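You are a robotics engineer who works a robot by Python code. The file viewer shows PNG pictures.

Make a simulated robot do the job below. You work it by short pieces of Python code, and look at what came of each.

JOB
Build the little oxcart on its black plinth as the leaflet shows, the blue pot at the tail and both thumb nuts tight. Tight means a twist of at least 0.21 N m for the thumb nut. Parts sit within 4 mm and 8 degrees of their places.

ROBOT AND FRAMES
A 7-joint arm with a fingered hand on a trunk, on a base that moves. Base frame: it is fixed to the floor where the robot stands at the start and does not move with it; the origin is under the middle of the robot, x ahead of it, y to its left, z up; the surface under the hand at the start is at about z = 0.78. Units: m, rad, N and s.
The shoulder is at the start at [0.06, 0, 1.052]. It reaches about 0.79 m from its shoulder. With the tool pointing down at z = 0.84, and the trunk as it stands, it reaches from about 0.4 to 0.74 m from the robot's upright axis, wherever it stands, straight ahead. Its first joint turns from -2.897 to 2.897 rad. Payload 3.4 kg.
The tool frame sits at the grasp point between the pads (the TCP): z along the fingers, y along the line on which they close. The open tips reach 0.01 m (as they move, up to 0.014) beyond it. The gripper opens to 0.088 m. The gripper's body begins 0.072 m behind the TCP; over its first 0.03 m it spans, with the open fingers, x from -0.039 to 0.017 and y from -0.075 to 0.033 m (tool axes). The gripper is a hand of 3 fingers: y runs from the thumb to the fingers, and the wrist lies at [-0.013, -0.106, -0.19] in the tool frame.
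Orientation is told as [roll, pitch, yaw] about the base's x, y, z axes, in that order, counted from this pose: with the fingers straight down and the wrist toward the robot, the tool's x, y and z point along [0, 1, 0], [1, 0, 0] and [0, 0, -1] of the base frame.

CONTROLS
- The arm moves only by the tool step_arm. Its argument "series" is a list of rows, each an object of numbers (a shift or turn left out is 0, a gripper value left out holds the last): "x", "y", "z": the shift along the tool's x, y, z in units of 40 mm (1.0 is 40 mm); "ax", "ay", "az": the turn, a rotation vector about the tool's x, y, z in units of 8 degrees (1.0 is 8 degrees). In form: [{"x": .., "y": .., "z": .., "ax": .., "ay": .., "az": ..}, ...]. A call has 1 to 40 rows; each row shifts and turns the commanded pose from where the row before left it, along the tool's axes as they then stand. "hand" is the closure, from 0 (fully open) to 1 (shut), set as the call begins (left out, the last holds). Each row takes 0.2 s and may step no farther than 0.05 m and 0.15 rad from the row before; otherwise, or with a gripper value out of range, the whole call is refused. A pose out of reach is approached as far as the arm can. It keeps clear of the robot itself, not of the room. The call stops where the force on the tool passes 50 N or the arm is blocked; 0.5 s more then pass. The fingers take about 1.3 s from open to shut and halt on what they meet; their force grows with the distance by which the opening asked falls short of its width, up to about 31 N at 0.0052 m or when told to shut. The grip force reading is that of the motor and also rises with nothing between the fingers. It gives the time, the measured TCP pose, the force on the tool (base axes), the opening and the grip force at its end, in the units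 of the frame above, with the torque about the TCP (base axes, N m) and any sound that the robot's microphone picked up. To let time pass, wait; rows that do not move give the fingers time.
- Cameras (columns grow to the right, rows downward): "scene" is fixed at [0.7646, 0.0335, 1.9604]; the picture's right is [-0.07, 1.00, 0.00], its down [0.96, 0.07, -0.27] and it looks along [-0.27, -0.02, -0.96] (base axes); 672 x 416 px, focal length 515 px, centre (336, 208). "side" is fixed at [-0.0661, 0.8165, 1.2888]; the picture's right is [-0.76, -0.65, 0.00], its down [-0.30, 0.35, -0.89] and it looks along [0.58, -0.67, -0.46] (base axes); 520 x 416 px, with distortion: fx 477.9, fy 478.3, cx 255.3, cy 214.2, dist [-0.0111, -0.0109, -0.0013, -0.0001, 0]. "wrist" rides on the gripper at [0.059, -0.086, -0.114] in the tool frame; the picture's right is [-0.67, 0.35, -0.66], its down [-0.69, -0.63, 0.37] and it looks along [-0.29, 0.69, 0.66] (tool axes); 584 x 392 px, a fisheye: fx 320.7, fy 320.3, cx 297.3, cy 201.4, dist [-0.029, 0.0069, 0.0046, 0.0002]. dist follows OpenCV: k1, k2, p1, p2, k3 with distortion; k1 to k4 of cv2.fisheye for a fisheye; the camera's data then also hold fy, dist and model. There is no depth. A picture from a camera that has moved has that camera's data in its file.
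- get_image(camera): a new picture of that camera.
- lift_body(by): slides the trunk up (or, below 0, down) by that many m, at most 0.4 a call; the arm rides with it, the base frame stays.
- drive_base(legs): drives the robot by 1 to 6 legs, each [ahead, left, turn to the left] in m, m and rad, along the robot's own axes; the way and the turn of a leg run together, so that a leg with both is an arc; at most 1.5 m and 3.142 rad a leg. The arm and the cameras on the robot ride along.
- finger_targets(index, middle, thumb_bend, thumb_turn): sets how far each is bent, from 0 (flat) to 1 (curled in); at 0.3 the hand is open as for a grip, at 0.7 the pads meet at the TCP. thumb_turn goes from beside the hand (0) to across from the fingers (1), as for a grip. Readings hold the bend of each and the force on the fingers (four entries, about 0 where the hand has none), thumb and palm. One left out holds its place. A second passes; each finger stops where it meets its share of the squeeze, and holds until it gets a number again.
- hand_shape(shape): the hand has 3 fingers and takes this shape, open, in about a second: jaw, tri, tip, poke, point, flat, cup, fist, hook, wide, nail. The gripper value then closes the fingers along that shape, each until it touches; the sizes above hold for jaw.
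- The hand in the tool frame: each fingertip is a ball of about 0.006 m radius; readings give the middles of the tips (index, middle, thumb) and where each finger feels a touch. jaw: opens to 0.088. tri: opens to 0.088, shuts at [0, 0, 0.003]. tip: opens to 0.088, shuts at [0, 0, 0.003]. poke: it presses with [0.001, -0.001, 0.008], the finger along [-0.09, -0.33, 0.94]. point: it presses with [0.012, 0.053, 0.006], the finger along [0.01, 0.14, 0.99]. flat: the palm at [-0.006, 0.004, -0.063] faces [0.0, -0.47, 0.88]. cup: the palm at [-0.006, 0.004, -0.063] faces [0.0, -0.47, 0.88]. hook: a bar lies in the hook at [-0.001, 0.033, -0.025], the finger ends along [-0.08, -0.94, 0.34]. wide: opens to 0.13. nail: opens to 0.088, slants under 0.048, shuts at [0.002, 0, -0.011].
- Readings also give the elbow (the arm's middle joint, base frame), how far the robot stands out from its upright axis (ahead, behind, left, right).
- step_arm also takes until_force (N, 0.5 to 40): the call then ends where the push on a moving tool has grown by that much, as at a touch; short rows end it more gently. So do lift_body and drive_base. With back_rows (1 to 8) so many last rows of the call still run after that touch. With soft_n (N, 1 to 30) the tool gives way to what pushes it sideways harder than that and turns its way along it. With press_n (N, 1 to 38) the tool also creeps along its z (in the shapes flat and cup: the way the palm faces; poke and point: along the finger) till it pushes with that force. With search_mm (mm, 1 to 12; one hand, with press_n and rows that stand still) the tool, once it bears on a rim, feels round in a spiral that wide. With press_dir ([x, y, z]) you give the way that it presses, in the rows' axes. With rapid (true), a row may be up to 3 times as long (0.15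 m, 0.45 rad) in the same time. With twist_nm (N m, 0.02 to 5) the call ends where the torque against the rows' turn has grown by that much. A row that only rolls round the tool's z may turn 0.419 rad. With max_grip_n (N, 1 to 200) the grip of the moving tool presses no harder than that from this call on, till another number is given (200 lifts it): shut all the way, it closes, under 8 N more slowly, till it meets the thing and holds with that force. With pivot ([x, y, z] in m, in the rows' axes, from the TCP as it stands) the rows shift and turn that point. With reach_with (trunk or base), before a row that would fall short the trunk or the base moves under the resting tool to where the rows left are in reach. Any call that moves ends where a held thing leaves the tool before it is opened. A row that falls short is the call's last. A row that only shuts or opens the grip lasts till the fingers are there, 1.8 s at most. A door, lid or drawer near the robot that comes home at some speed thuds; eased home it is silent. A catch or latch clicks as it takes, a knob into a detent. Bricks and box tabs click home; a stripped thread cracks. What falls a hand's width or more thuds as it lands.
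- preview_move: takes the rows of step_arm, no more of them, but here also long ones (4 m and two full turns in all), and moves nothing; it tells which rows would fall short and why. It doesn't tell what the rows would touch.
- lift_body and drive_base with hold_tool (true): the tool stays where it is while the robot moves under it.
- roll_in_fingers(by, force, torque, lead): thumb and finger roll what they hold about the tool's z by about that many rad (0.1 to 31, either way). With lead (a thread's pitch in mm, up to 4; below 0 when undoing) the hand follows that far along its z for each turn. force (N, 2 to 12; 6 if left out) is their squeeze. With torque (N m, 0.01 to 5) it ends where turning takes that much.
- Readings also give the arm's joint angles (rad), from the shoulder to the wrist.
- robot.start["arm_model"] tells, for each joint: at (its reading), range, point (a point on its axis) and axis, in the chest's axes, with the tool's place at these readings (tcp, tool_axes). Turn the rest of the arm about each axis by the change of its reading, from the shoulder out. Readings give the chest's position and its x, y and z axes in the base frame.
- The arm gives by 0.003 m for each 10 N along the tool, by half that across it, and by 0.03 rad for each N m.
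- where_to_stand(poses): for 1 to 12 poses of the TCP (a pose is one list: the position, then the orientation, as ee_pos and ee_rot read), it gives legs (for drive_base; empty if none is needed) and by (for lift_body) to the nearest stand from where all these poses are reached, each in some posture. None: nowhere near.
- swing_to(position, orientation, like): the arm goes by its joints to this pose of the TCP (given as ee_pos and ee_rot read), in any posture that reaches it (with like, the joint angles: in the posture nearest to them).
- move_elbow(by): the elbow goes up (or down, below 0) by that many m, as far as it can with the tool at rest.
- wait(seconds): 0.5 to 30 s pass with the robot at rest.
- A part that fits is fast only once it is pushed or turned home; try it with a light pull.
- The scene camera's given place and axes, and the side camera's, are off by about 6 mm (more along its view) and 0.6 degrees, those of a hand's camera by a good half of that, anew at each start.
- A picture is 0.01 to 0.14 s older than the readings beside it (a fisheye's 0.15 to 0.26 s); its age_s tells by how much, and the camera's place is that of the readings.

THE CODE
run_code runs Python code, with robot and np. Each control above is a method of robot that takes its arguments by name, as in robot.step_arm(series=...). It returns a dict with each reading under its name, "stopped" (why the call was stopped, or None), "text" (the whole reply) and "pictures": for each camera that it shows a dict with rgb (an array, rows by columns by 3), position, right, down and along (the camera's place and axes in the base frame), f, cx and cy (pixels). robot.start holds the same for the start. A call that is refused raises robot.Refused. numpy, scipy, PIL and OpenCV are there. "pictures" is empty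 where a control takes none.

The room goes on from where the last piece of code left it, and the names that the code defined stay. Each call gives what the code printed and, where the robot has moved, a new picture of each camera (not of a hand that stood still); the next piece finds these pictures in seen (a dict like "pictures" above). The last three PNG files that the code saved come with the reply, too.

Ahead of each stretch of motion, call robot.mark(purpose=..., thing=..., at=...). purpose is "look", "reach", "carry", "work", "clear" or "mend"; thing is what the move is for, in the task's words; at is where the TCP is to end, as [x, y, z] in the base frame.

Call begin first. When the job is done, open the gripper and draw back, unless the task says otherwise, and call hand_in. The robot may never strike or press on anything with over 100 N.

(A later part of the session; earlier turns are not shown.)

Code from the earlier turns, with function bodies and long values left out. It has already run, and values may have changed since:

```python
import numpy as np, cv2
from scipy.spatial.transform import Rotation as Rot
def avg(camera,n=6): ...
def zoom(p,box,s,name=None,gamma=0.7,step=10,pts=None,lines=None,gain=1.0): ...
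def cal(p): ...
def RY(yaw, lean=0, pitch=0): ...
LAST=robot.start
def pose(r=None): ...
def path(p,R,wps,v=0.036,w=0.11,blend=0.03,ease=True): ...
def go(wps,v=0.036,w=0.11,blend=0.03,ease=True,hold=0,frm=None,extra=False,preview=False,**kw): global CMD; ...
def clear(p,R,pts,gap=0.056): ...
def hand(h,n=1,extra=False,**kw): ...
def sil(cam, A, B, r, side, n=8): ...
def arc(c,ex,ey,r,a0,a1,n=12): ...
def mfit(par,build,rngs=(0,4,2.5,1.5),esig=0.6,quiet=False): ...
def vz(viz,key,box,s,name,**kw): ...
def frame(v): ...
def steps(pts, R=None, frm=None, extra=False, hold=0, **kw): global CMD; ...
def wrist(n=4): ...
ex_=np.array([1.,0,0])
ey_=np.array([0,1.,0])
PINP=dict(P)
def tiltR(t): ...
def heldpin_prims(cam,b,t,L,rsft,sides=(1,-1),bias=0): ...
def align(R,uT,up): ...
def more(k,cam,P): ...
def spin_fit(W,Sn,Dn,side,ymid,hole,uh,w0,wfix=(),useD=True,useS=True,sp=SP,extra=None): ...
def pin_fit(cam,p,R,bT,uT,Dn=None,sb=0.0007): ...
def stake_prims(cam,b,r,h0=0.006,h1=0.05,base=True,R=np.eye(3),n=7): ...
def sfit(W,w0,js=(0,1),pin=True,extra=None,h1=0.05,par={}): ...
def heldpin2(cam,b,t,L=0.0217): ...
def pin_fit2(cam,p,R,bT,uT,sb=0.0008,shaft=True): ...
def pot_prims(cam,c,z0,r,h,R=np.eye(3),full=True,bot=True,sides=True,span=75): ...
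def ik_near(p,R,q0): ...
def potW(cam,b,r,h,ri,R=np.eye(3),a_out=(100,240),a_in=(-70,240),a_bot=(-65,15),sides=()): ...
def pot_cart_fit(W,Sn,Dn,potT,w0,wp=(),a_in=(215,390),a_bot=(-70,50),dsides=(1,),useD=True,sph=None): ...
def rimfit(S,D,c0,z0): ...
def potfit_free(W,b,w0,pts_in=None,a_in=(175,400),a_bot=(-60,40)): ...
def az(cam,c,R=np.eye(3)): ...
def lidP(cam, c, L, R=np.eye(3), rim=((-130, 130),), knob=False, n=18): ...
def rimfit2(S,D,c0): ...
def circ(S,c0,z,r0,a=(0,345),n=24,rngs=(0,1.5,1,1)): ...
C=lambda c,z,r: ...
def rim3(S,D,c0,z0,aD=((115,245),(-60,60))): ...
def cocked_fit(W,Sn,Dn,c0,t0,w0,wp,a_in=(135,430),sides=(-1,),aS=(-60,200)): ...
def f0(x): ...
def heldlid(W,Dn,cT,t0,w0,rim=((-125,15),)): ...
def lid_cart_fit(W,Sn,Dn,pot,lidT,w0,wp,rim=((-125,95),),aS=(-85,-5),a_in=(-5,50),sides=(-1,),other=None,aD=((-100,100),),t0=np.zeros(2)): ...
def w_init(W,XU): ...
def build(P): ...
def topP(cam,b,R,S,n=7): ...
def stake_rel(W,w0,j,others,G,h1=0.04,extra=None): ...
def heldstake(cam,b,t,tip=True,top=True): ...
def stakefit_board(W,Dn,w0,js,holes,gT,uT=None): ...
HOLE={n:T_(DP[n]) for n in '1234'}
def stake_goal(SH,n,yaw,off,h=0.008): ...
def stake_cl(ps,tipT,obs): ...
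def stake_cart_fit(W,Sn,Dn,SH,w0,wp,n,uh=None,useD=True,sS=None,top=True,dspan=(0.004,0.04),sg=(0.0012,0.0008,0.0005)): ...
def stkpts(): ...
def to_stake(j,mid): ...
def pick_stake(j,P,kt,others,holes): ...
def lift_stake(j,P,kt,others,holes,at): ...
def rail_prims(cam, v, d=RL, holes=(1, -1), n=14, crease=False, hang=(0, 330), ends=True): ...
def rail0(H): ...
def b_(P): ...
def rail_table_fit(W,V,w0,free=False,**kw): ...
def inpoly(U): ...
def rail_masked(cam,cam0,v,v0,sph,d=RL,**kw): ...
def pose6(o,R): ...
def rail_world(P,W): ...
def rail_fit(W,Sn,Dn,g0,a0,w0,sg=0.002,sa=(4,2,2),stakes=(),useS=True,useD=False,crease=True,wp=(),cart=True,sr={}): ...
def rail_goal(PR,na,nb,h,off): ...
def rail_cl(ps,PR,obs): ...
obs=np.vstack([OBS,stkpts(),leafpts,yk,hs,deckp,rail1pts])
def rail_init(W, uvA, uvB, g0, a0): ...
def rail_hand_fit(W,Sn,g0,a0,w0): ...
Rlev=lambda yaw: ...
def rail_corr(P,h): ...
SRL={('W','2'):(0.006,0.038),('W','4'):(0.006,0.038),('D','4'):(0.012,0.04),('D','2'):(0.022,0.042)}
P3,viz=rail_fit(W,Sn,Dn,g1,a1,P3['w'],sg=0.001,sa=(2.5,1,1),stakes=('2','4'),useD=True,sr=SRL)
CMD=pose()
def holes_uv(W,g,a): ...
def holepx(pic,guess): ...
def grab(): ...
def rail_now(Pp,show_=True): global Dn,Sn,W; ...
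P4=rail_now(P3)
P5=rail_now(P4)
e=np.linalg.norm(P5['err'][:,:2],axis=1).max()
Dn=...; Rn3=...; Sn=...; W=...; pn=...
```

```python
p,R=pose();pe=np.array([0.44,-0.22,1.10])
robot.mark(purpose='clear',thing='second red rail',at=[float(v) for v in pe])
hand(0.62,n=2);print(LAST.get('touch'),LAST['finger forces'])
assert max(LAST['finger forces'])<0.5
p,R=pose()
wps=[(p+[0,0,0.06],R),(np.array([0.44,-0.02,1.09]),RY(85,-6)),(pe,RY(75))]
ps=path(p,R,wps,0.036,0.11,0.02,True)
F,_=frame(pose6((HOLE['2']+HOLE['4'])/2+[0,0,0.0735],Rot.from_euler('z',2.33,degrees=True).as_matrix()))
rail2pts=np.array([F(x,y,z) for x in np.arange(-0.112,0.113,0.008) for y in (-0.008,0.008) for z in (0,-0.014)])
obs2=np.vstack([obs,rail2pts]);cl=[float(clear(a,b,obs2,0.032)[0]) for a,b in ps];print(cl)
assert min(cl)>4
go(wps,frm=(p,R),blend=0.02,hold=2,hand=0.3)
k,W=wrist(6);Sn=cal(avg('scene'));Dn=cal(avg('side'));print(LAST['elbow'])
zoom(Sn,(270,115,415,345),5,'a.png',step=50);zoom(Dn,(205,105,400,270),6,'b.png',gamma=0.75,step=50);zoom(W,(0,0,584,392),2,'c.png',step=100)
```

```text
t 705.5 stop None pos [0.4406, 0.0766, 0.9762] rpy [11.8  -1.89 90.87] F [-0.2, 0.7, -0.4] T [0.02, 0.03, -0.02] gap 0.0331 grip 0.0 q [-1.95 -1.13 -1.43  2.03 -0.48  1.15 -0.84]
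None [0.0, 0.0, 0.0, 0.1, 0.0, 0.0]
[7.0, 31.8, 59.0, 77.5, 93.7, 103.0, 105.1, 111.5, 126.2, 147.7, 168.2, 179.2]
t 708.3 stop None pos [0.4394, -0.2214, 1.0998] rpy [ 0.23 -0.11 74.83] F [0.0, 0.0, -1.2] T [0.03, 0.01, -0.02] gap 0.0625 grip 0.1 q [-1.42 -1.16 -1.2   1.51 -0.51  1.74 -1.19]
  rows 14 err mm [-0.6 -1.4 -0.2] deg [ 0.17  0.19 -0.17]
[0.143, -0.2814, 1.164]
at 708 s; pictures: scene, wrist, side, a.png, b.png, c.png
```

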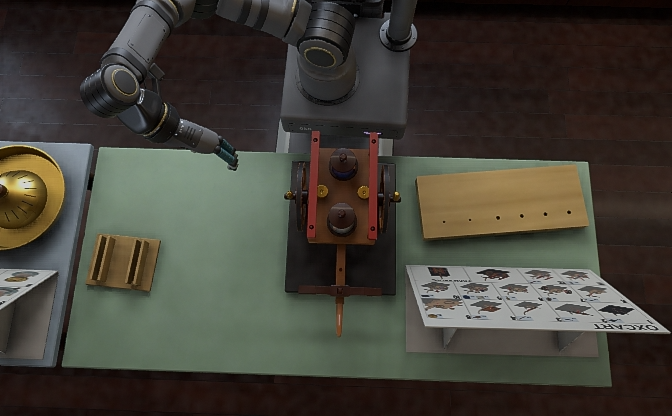

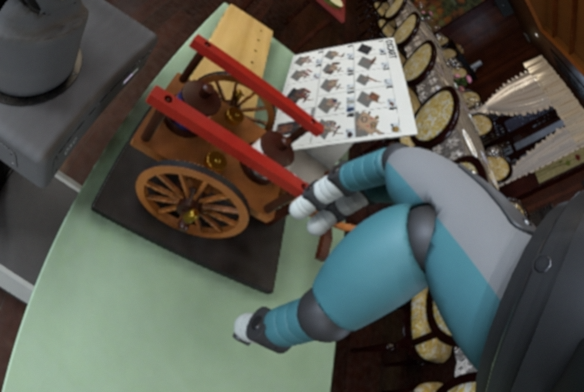

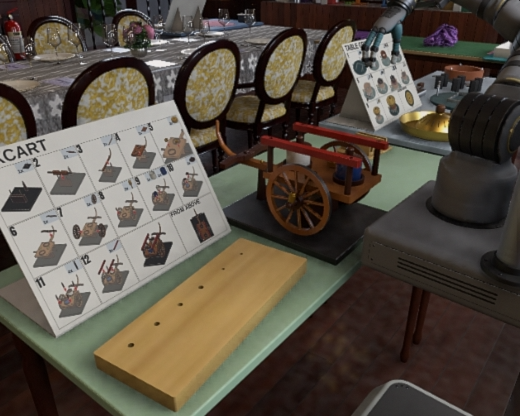

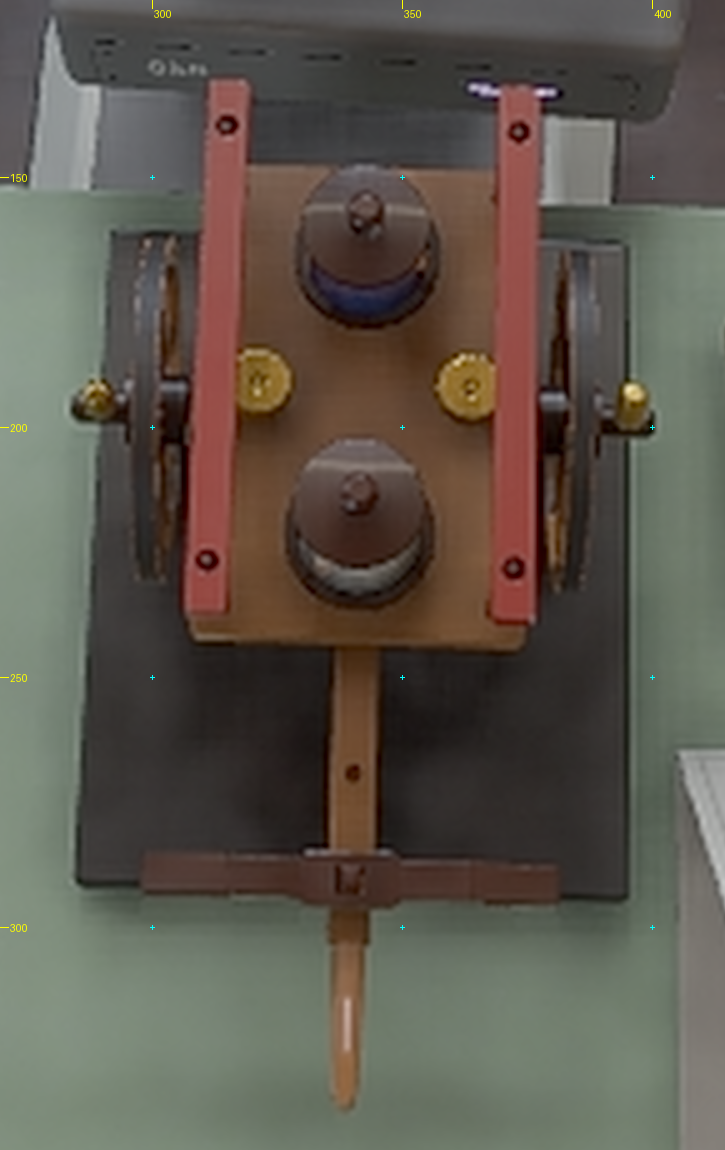

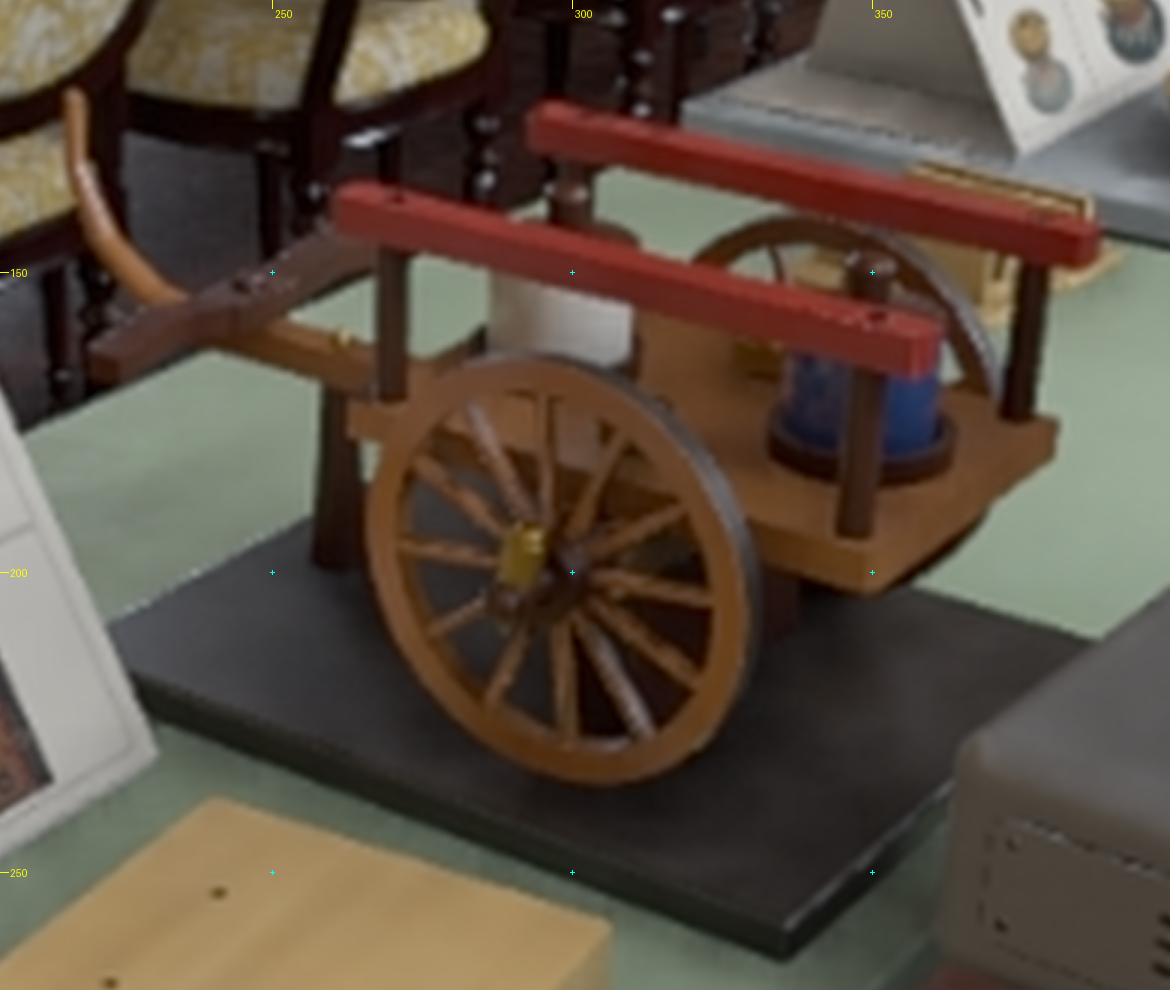

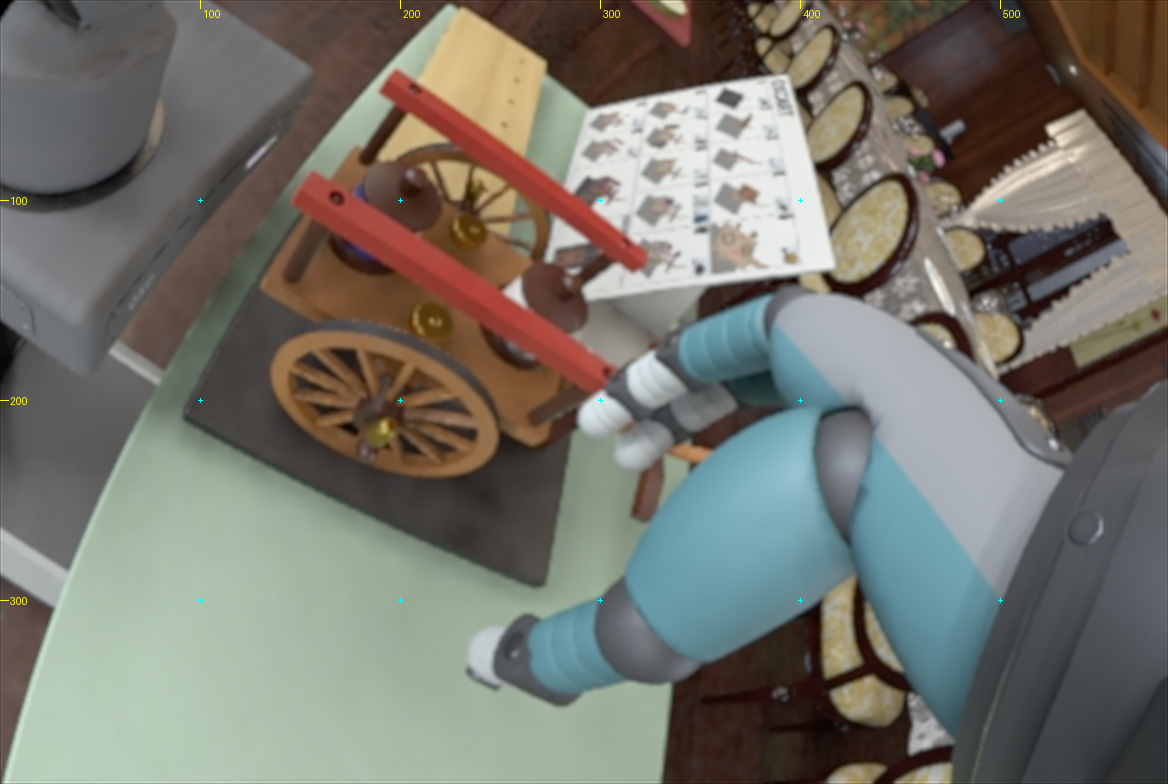

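```python
from PIL import Image
Sn=cal(avg('scene'));Dn=cal(avg('side'))
va=pose6((HOLE['1']+HOLE['3'])/2+[0,0,0.0735],Rot.from_euler('z',2.33,degrees=True).as_matrix());vb=pose6((HOLE['2']+HOLE['4'])/2+[0,0,0.0735],Rot.from_euler('z',2.33,degrees=True).as_matrix())
s6=np.array([.002,.002,.002,1.5,1.5,1.5])
P,viz=mfit(dict(a=(va,s6),b=(vb,s6)),lambda P:[(k,c,rail_prims(c,P['a'],holes=(),ends=k=='S')+rail_prims(c,P['b'],holes=(),ends=k=='S')) for k,c in (('S',Sn),('D',Dn))],rngs=(2,2,1.5,1.2))
print('right rail off',np.round((P['a']-va)*[1e3,1e3,1e3,1,1,1],1),'left rail off',np.round((P['b']-vb)*[1e3,1e3,1e3,1,1,1],1))
s0=robot.start['pictures']['scene']['rgb'];s1=robot.get_image(camera='scene')['pictures']['scene']['rgb']
Image.fromarray(np.vstack([s0[110:400],s1[110:400]])).resize((1344,1160),Image.LANCZOS).save('a.png')
zoom(Dn,(130,185,225,275),11,'b.png',gamma=0.8,step=100)
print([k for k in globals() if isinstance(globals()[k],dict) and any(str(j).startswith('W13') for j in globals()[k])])
```

```text
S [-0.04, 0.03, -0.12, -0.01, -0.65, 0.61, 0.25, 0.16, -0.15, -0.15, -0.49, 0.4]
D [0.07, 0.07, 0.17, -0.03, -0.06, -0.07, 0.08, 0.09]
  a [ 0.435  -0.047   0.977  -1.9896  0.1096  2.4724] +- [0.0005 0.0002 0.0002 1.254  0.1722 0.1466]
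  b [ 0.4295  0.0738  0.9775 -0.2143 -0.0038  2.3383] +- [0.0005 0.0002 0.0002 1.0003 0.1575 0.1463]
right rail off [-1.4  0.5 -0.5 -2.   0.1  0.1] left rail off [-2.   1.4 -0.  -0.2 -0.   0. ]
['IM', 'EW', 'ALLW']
at 708 s; pictures: a.png, b.png
```

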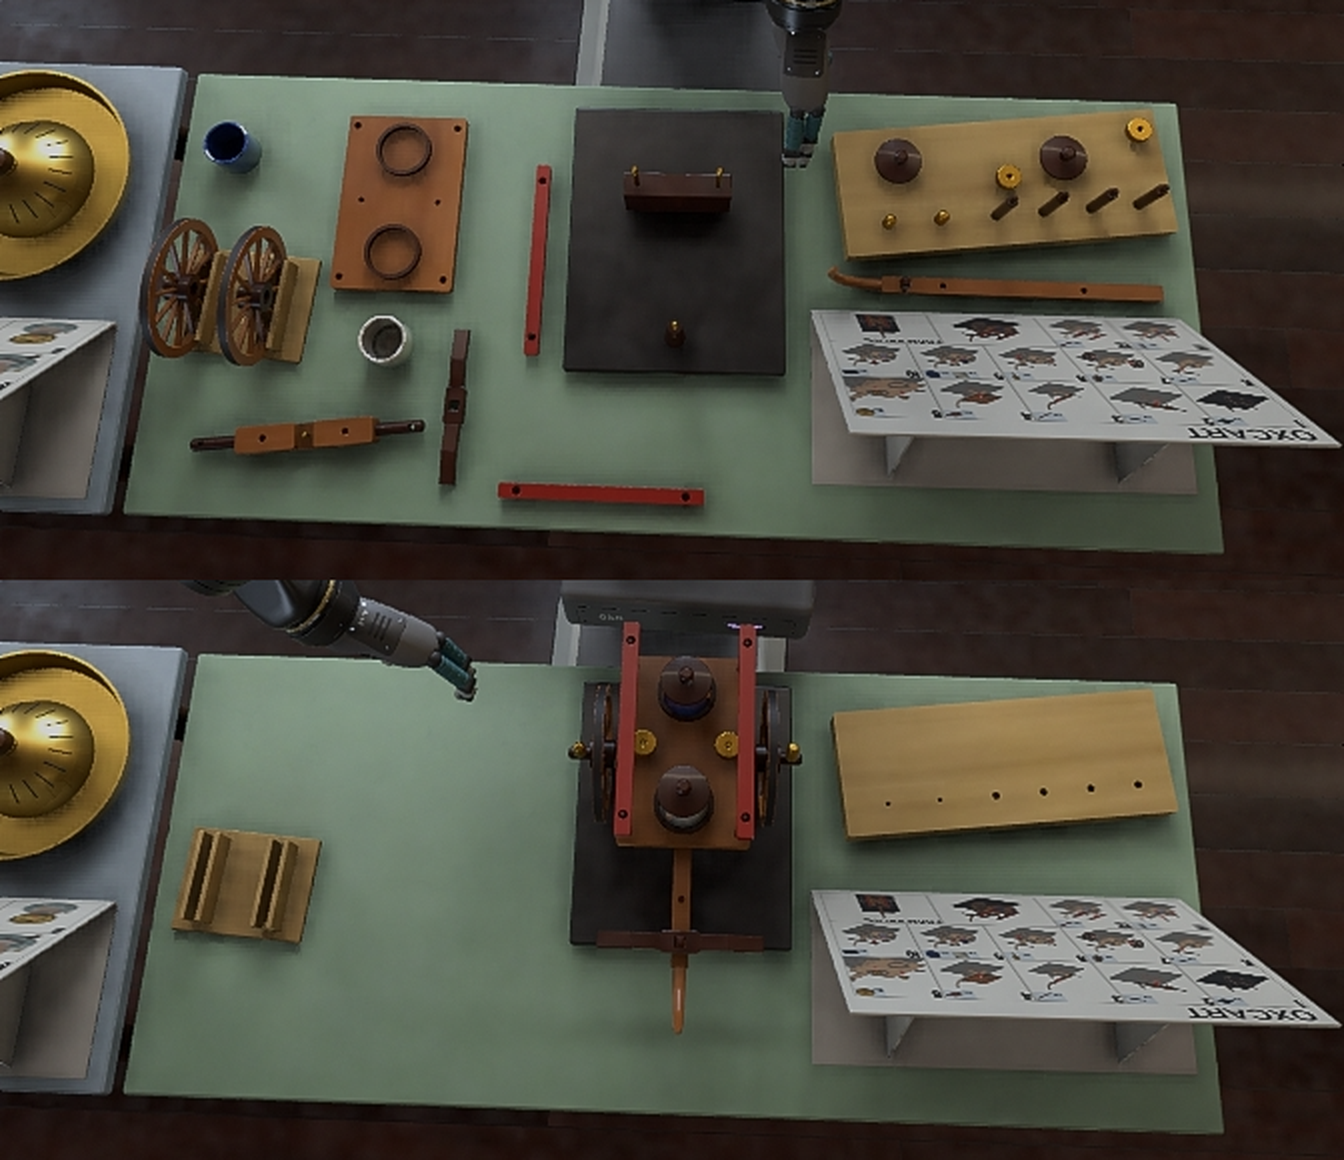

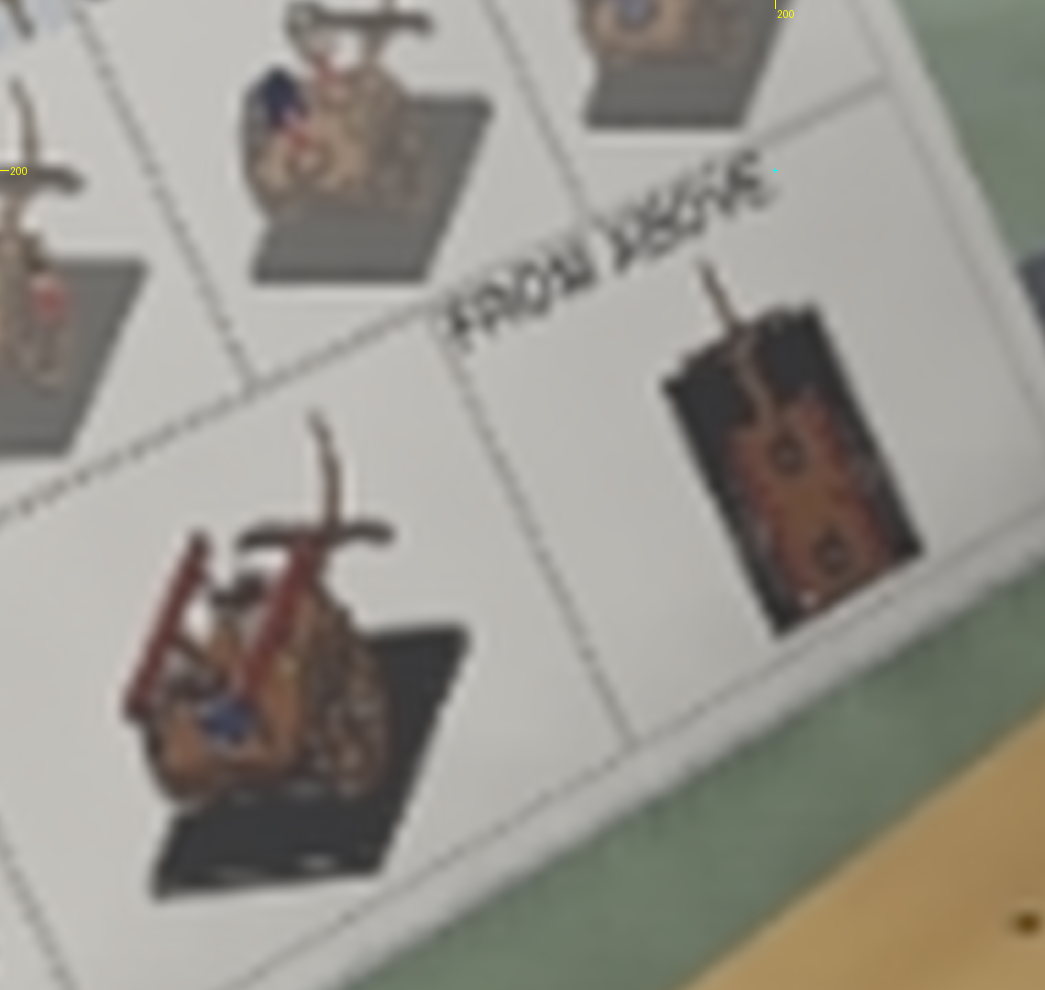

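```python
def b_(P):
    oS=[arc(HOLE[n]+np.r_[P['d'+n],0.0735],ex_,ey_,0.0042,0,330,12) for n in '1234']
    oD=[]
    for n,hs in (('1',(0.012,0.05)),('4',(0.014,0.05)),('2',(0.02,0.046))):
        oD+=[sil(Dn,HOLE[n]+np.r_[P['s'+n]*hs[0]/0.073*np.array([0.76,0.65]),hs[0]],HOLE[n]+np.r_[P['s'+n]*hs[1]/0.073*np.array([0.76,0.65]),hs[1]],PINP['rs'],s,8) for s in (1,-1)]
    return [('S',Sn,oS),('D',Dn,oD)]
par={'d'+n:(np.zeros(2),0.003) for n in '1234'};par.update({'s'+n:(0.0,0.003) for n in '124'})
P,viz=mfit(par,b_,rngs=(1.5,1.2,1.0))
vz(viz,'S',(295,125,390,245),9,'a.png');vz(viz,'D',(255,120,395,205),8,'b.png')
zoom(W,(125,150,260,250),9,'c.png',gamma=0.8,step=100)
```

```text
S [0.11, 0.09, 0.06, 0.12]
D [-0.1, -0.01, -0.14, -0.07, 0.05, 0.08]
  d1 [0.0007 0.0004] +- [0.0005 0.0005]
  d2 [-0.0003  0.0003] +- [0.0005 0.0005]
  d3 [0.0002 0.0012] +- [0.0005 0.0005]
  d4 [-0.0005  0.0012] +- [0.0005 0.0005]
  s1 0.0021 +- 0.0007
  s2 -0.0009 +- 0.0006
  s4 0.0002 +- 0.0007
at 708 s; pictures: a.png, b.png, c.png
```

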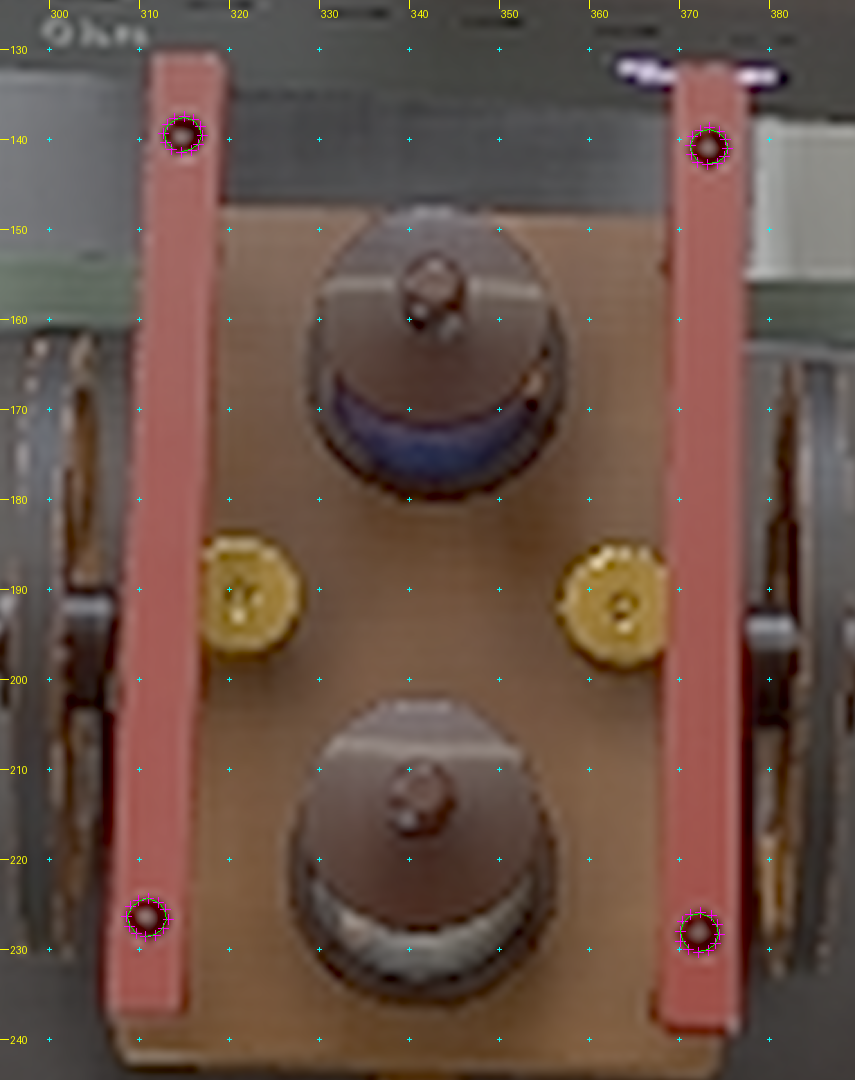

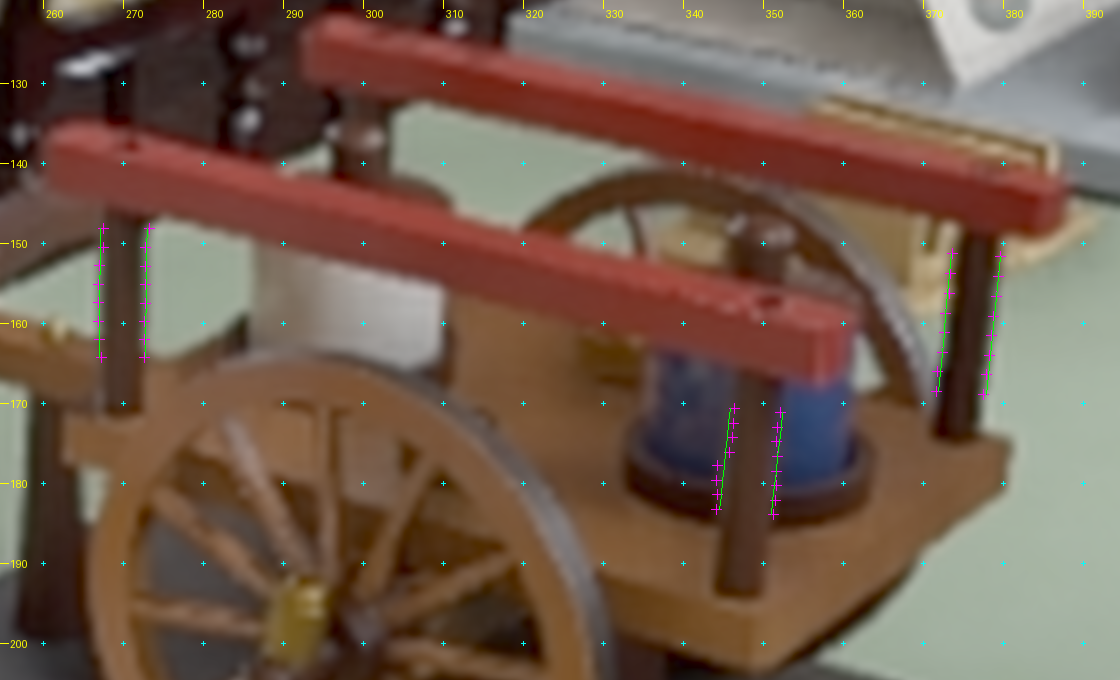

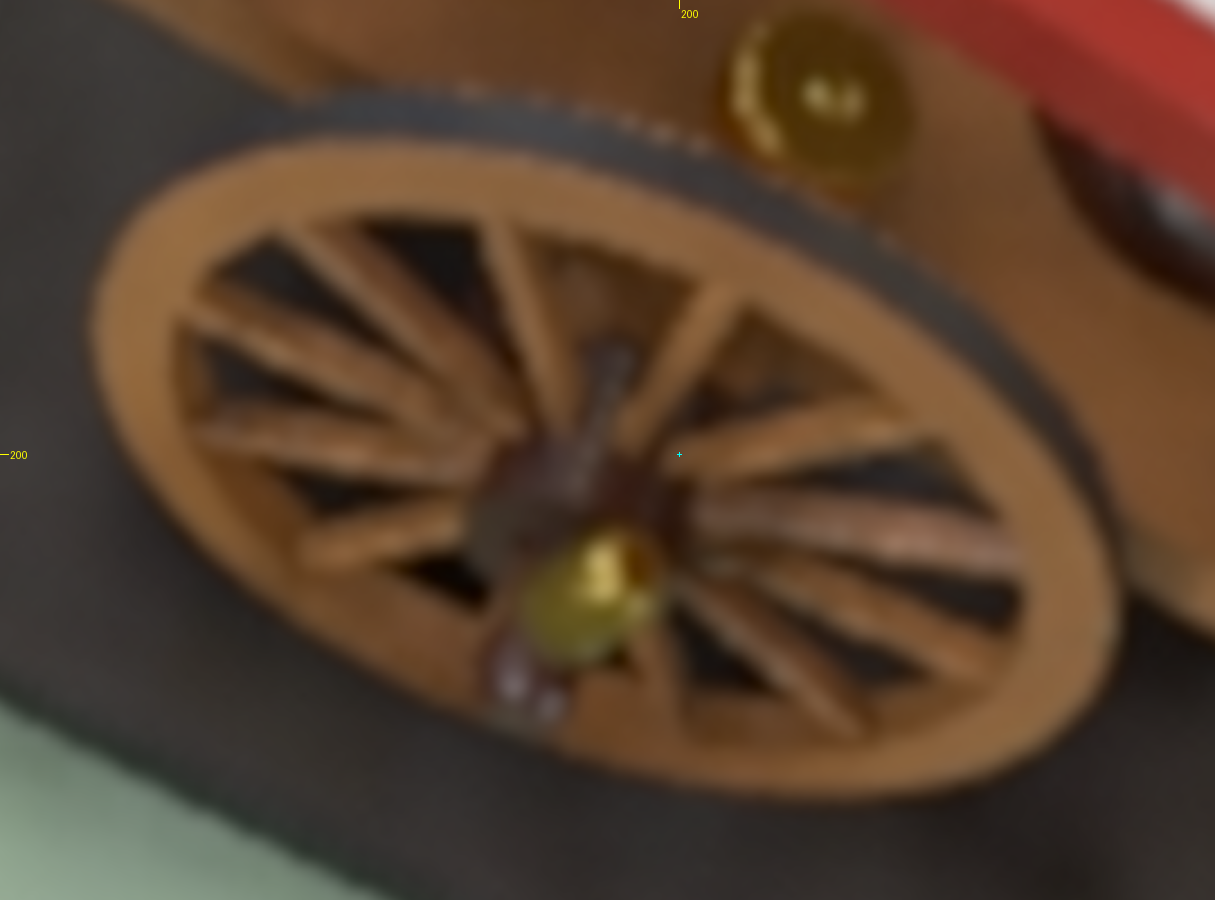

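Request:
hand_in()

```text
Handed in.
```

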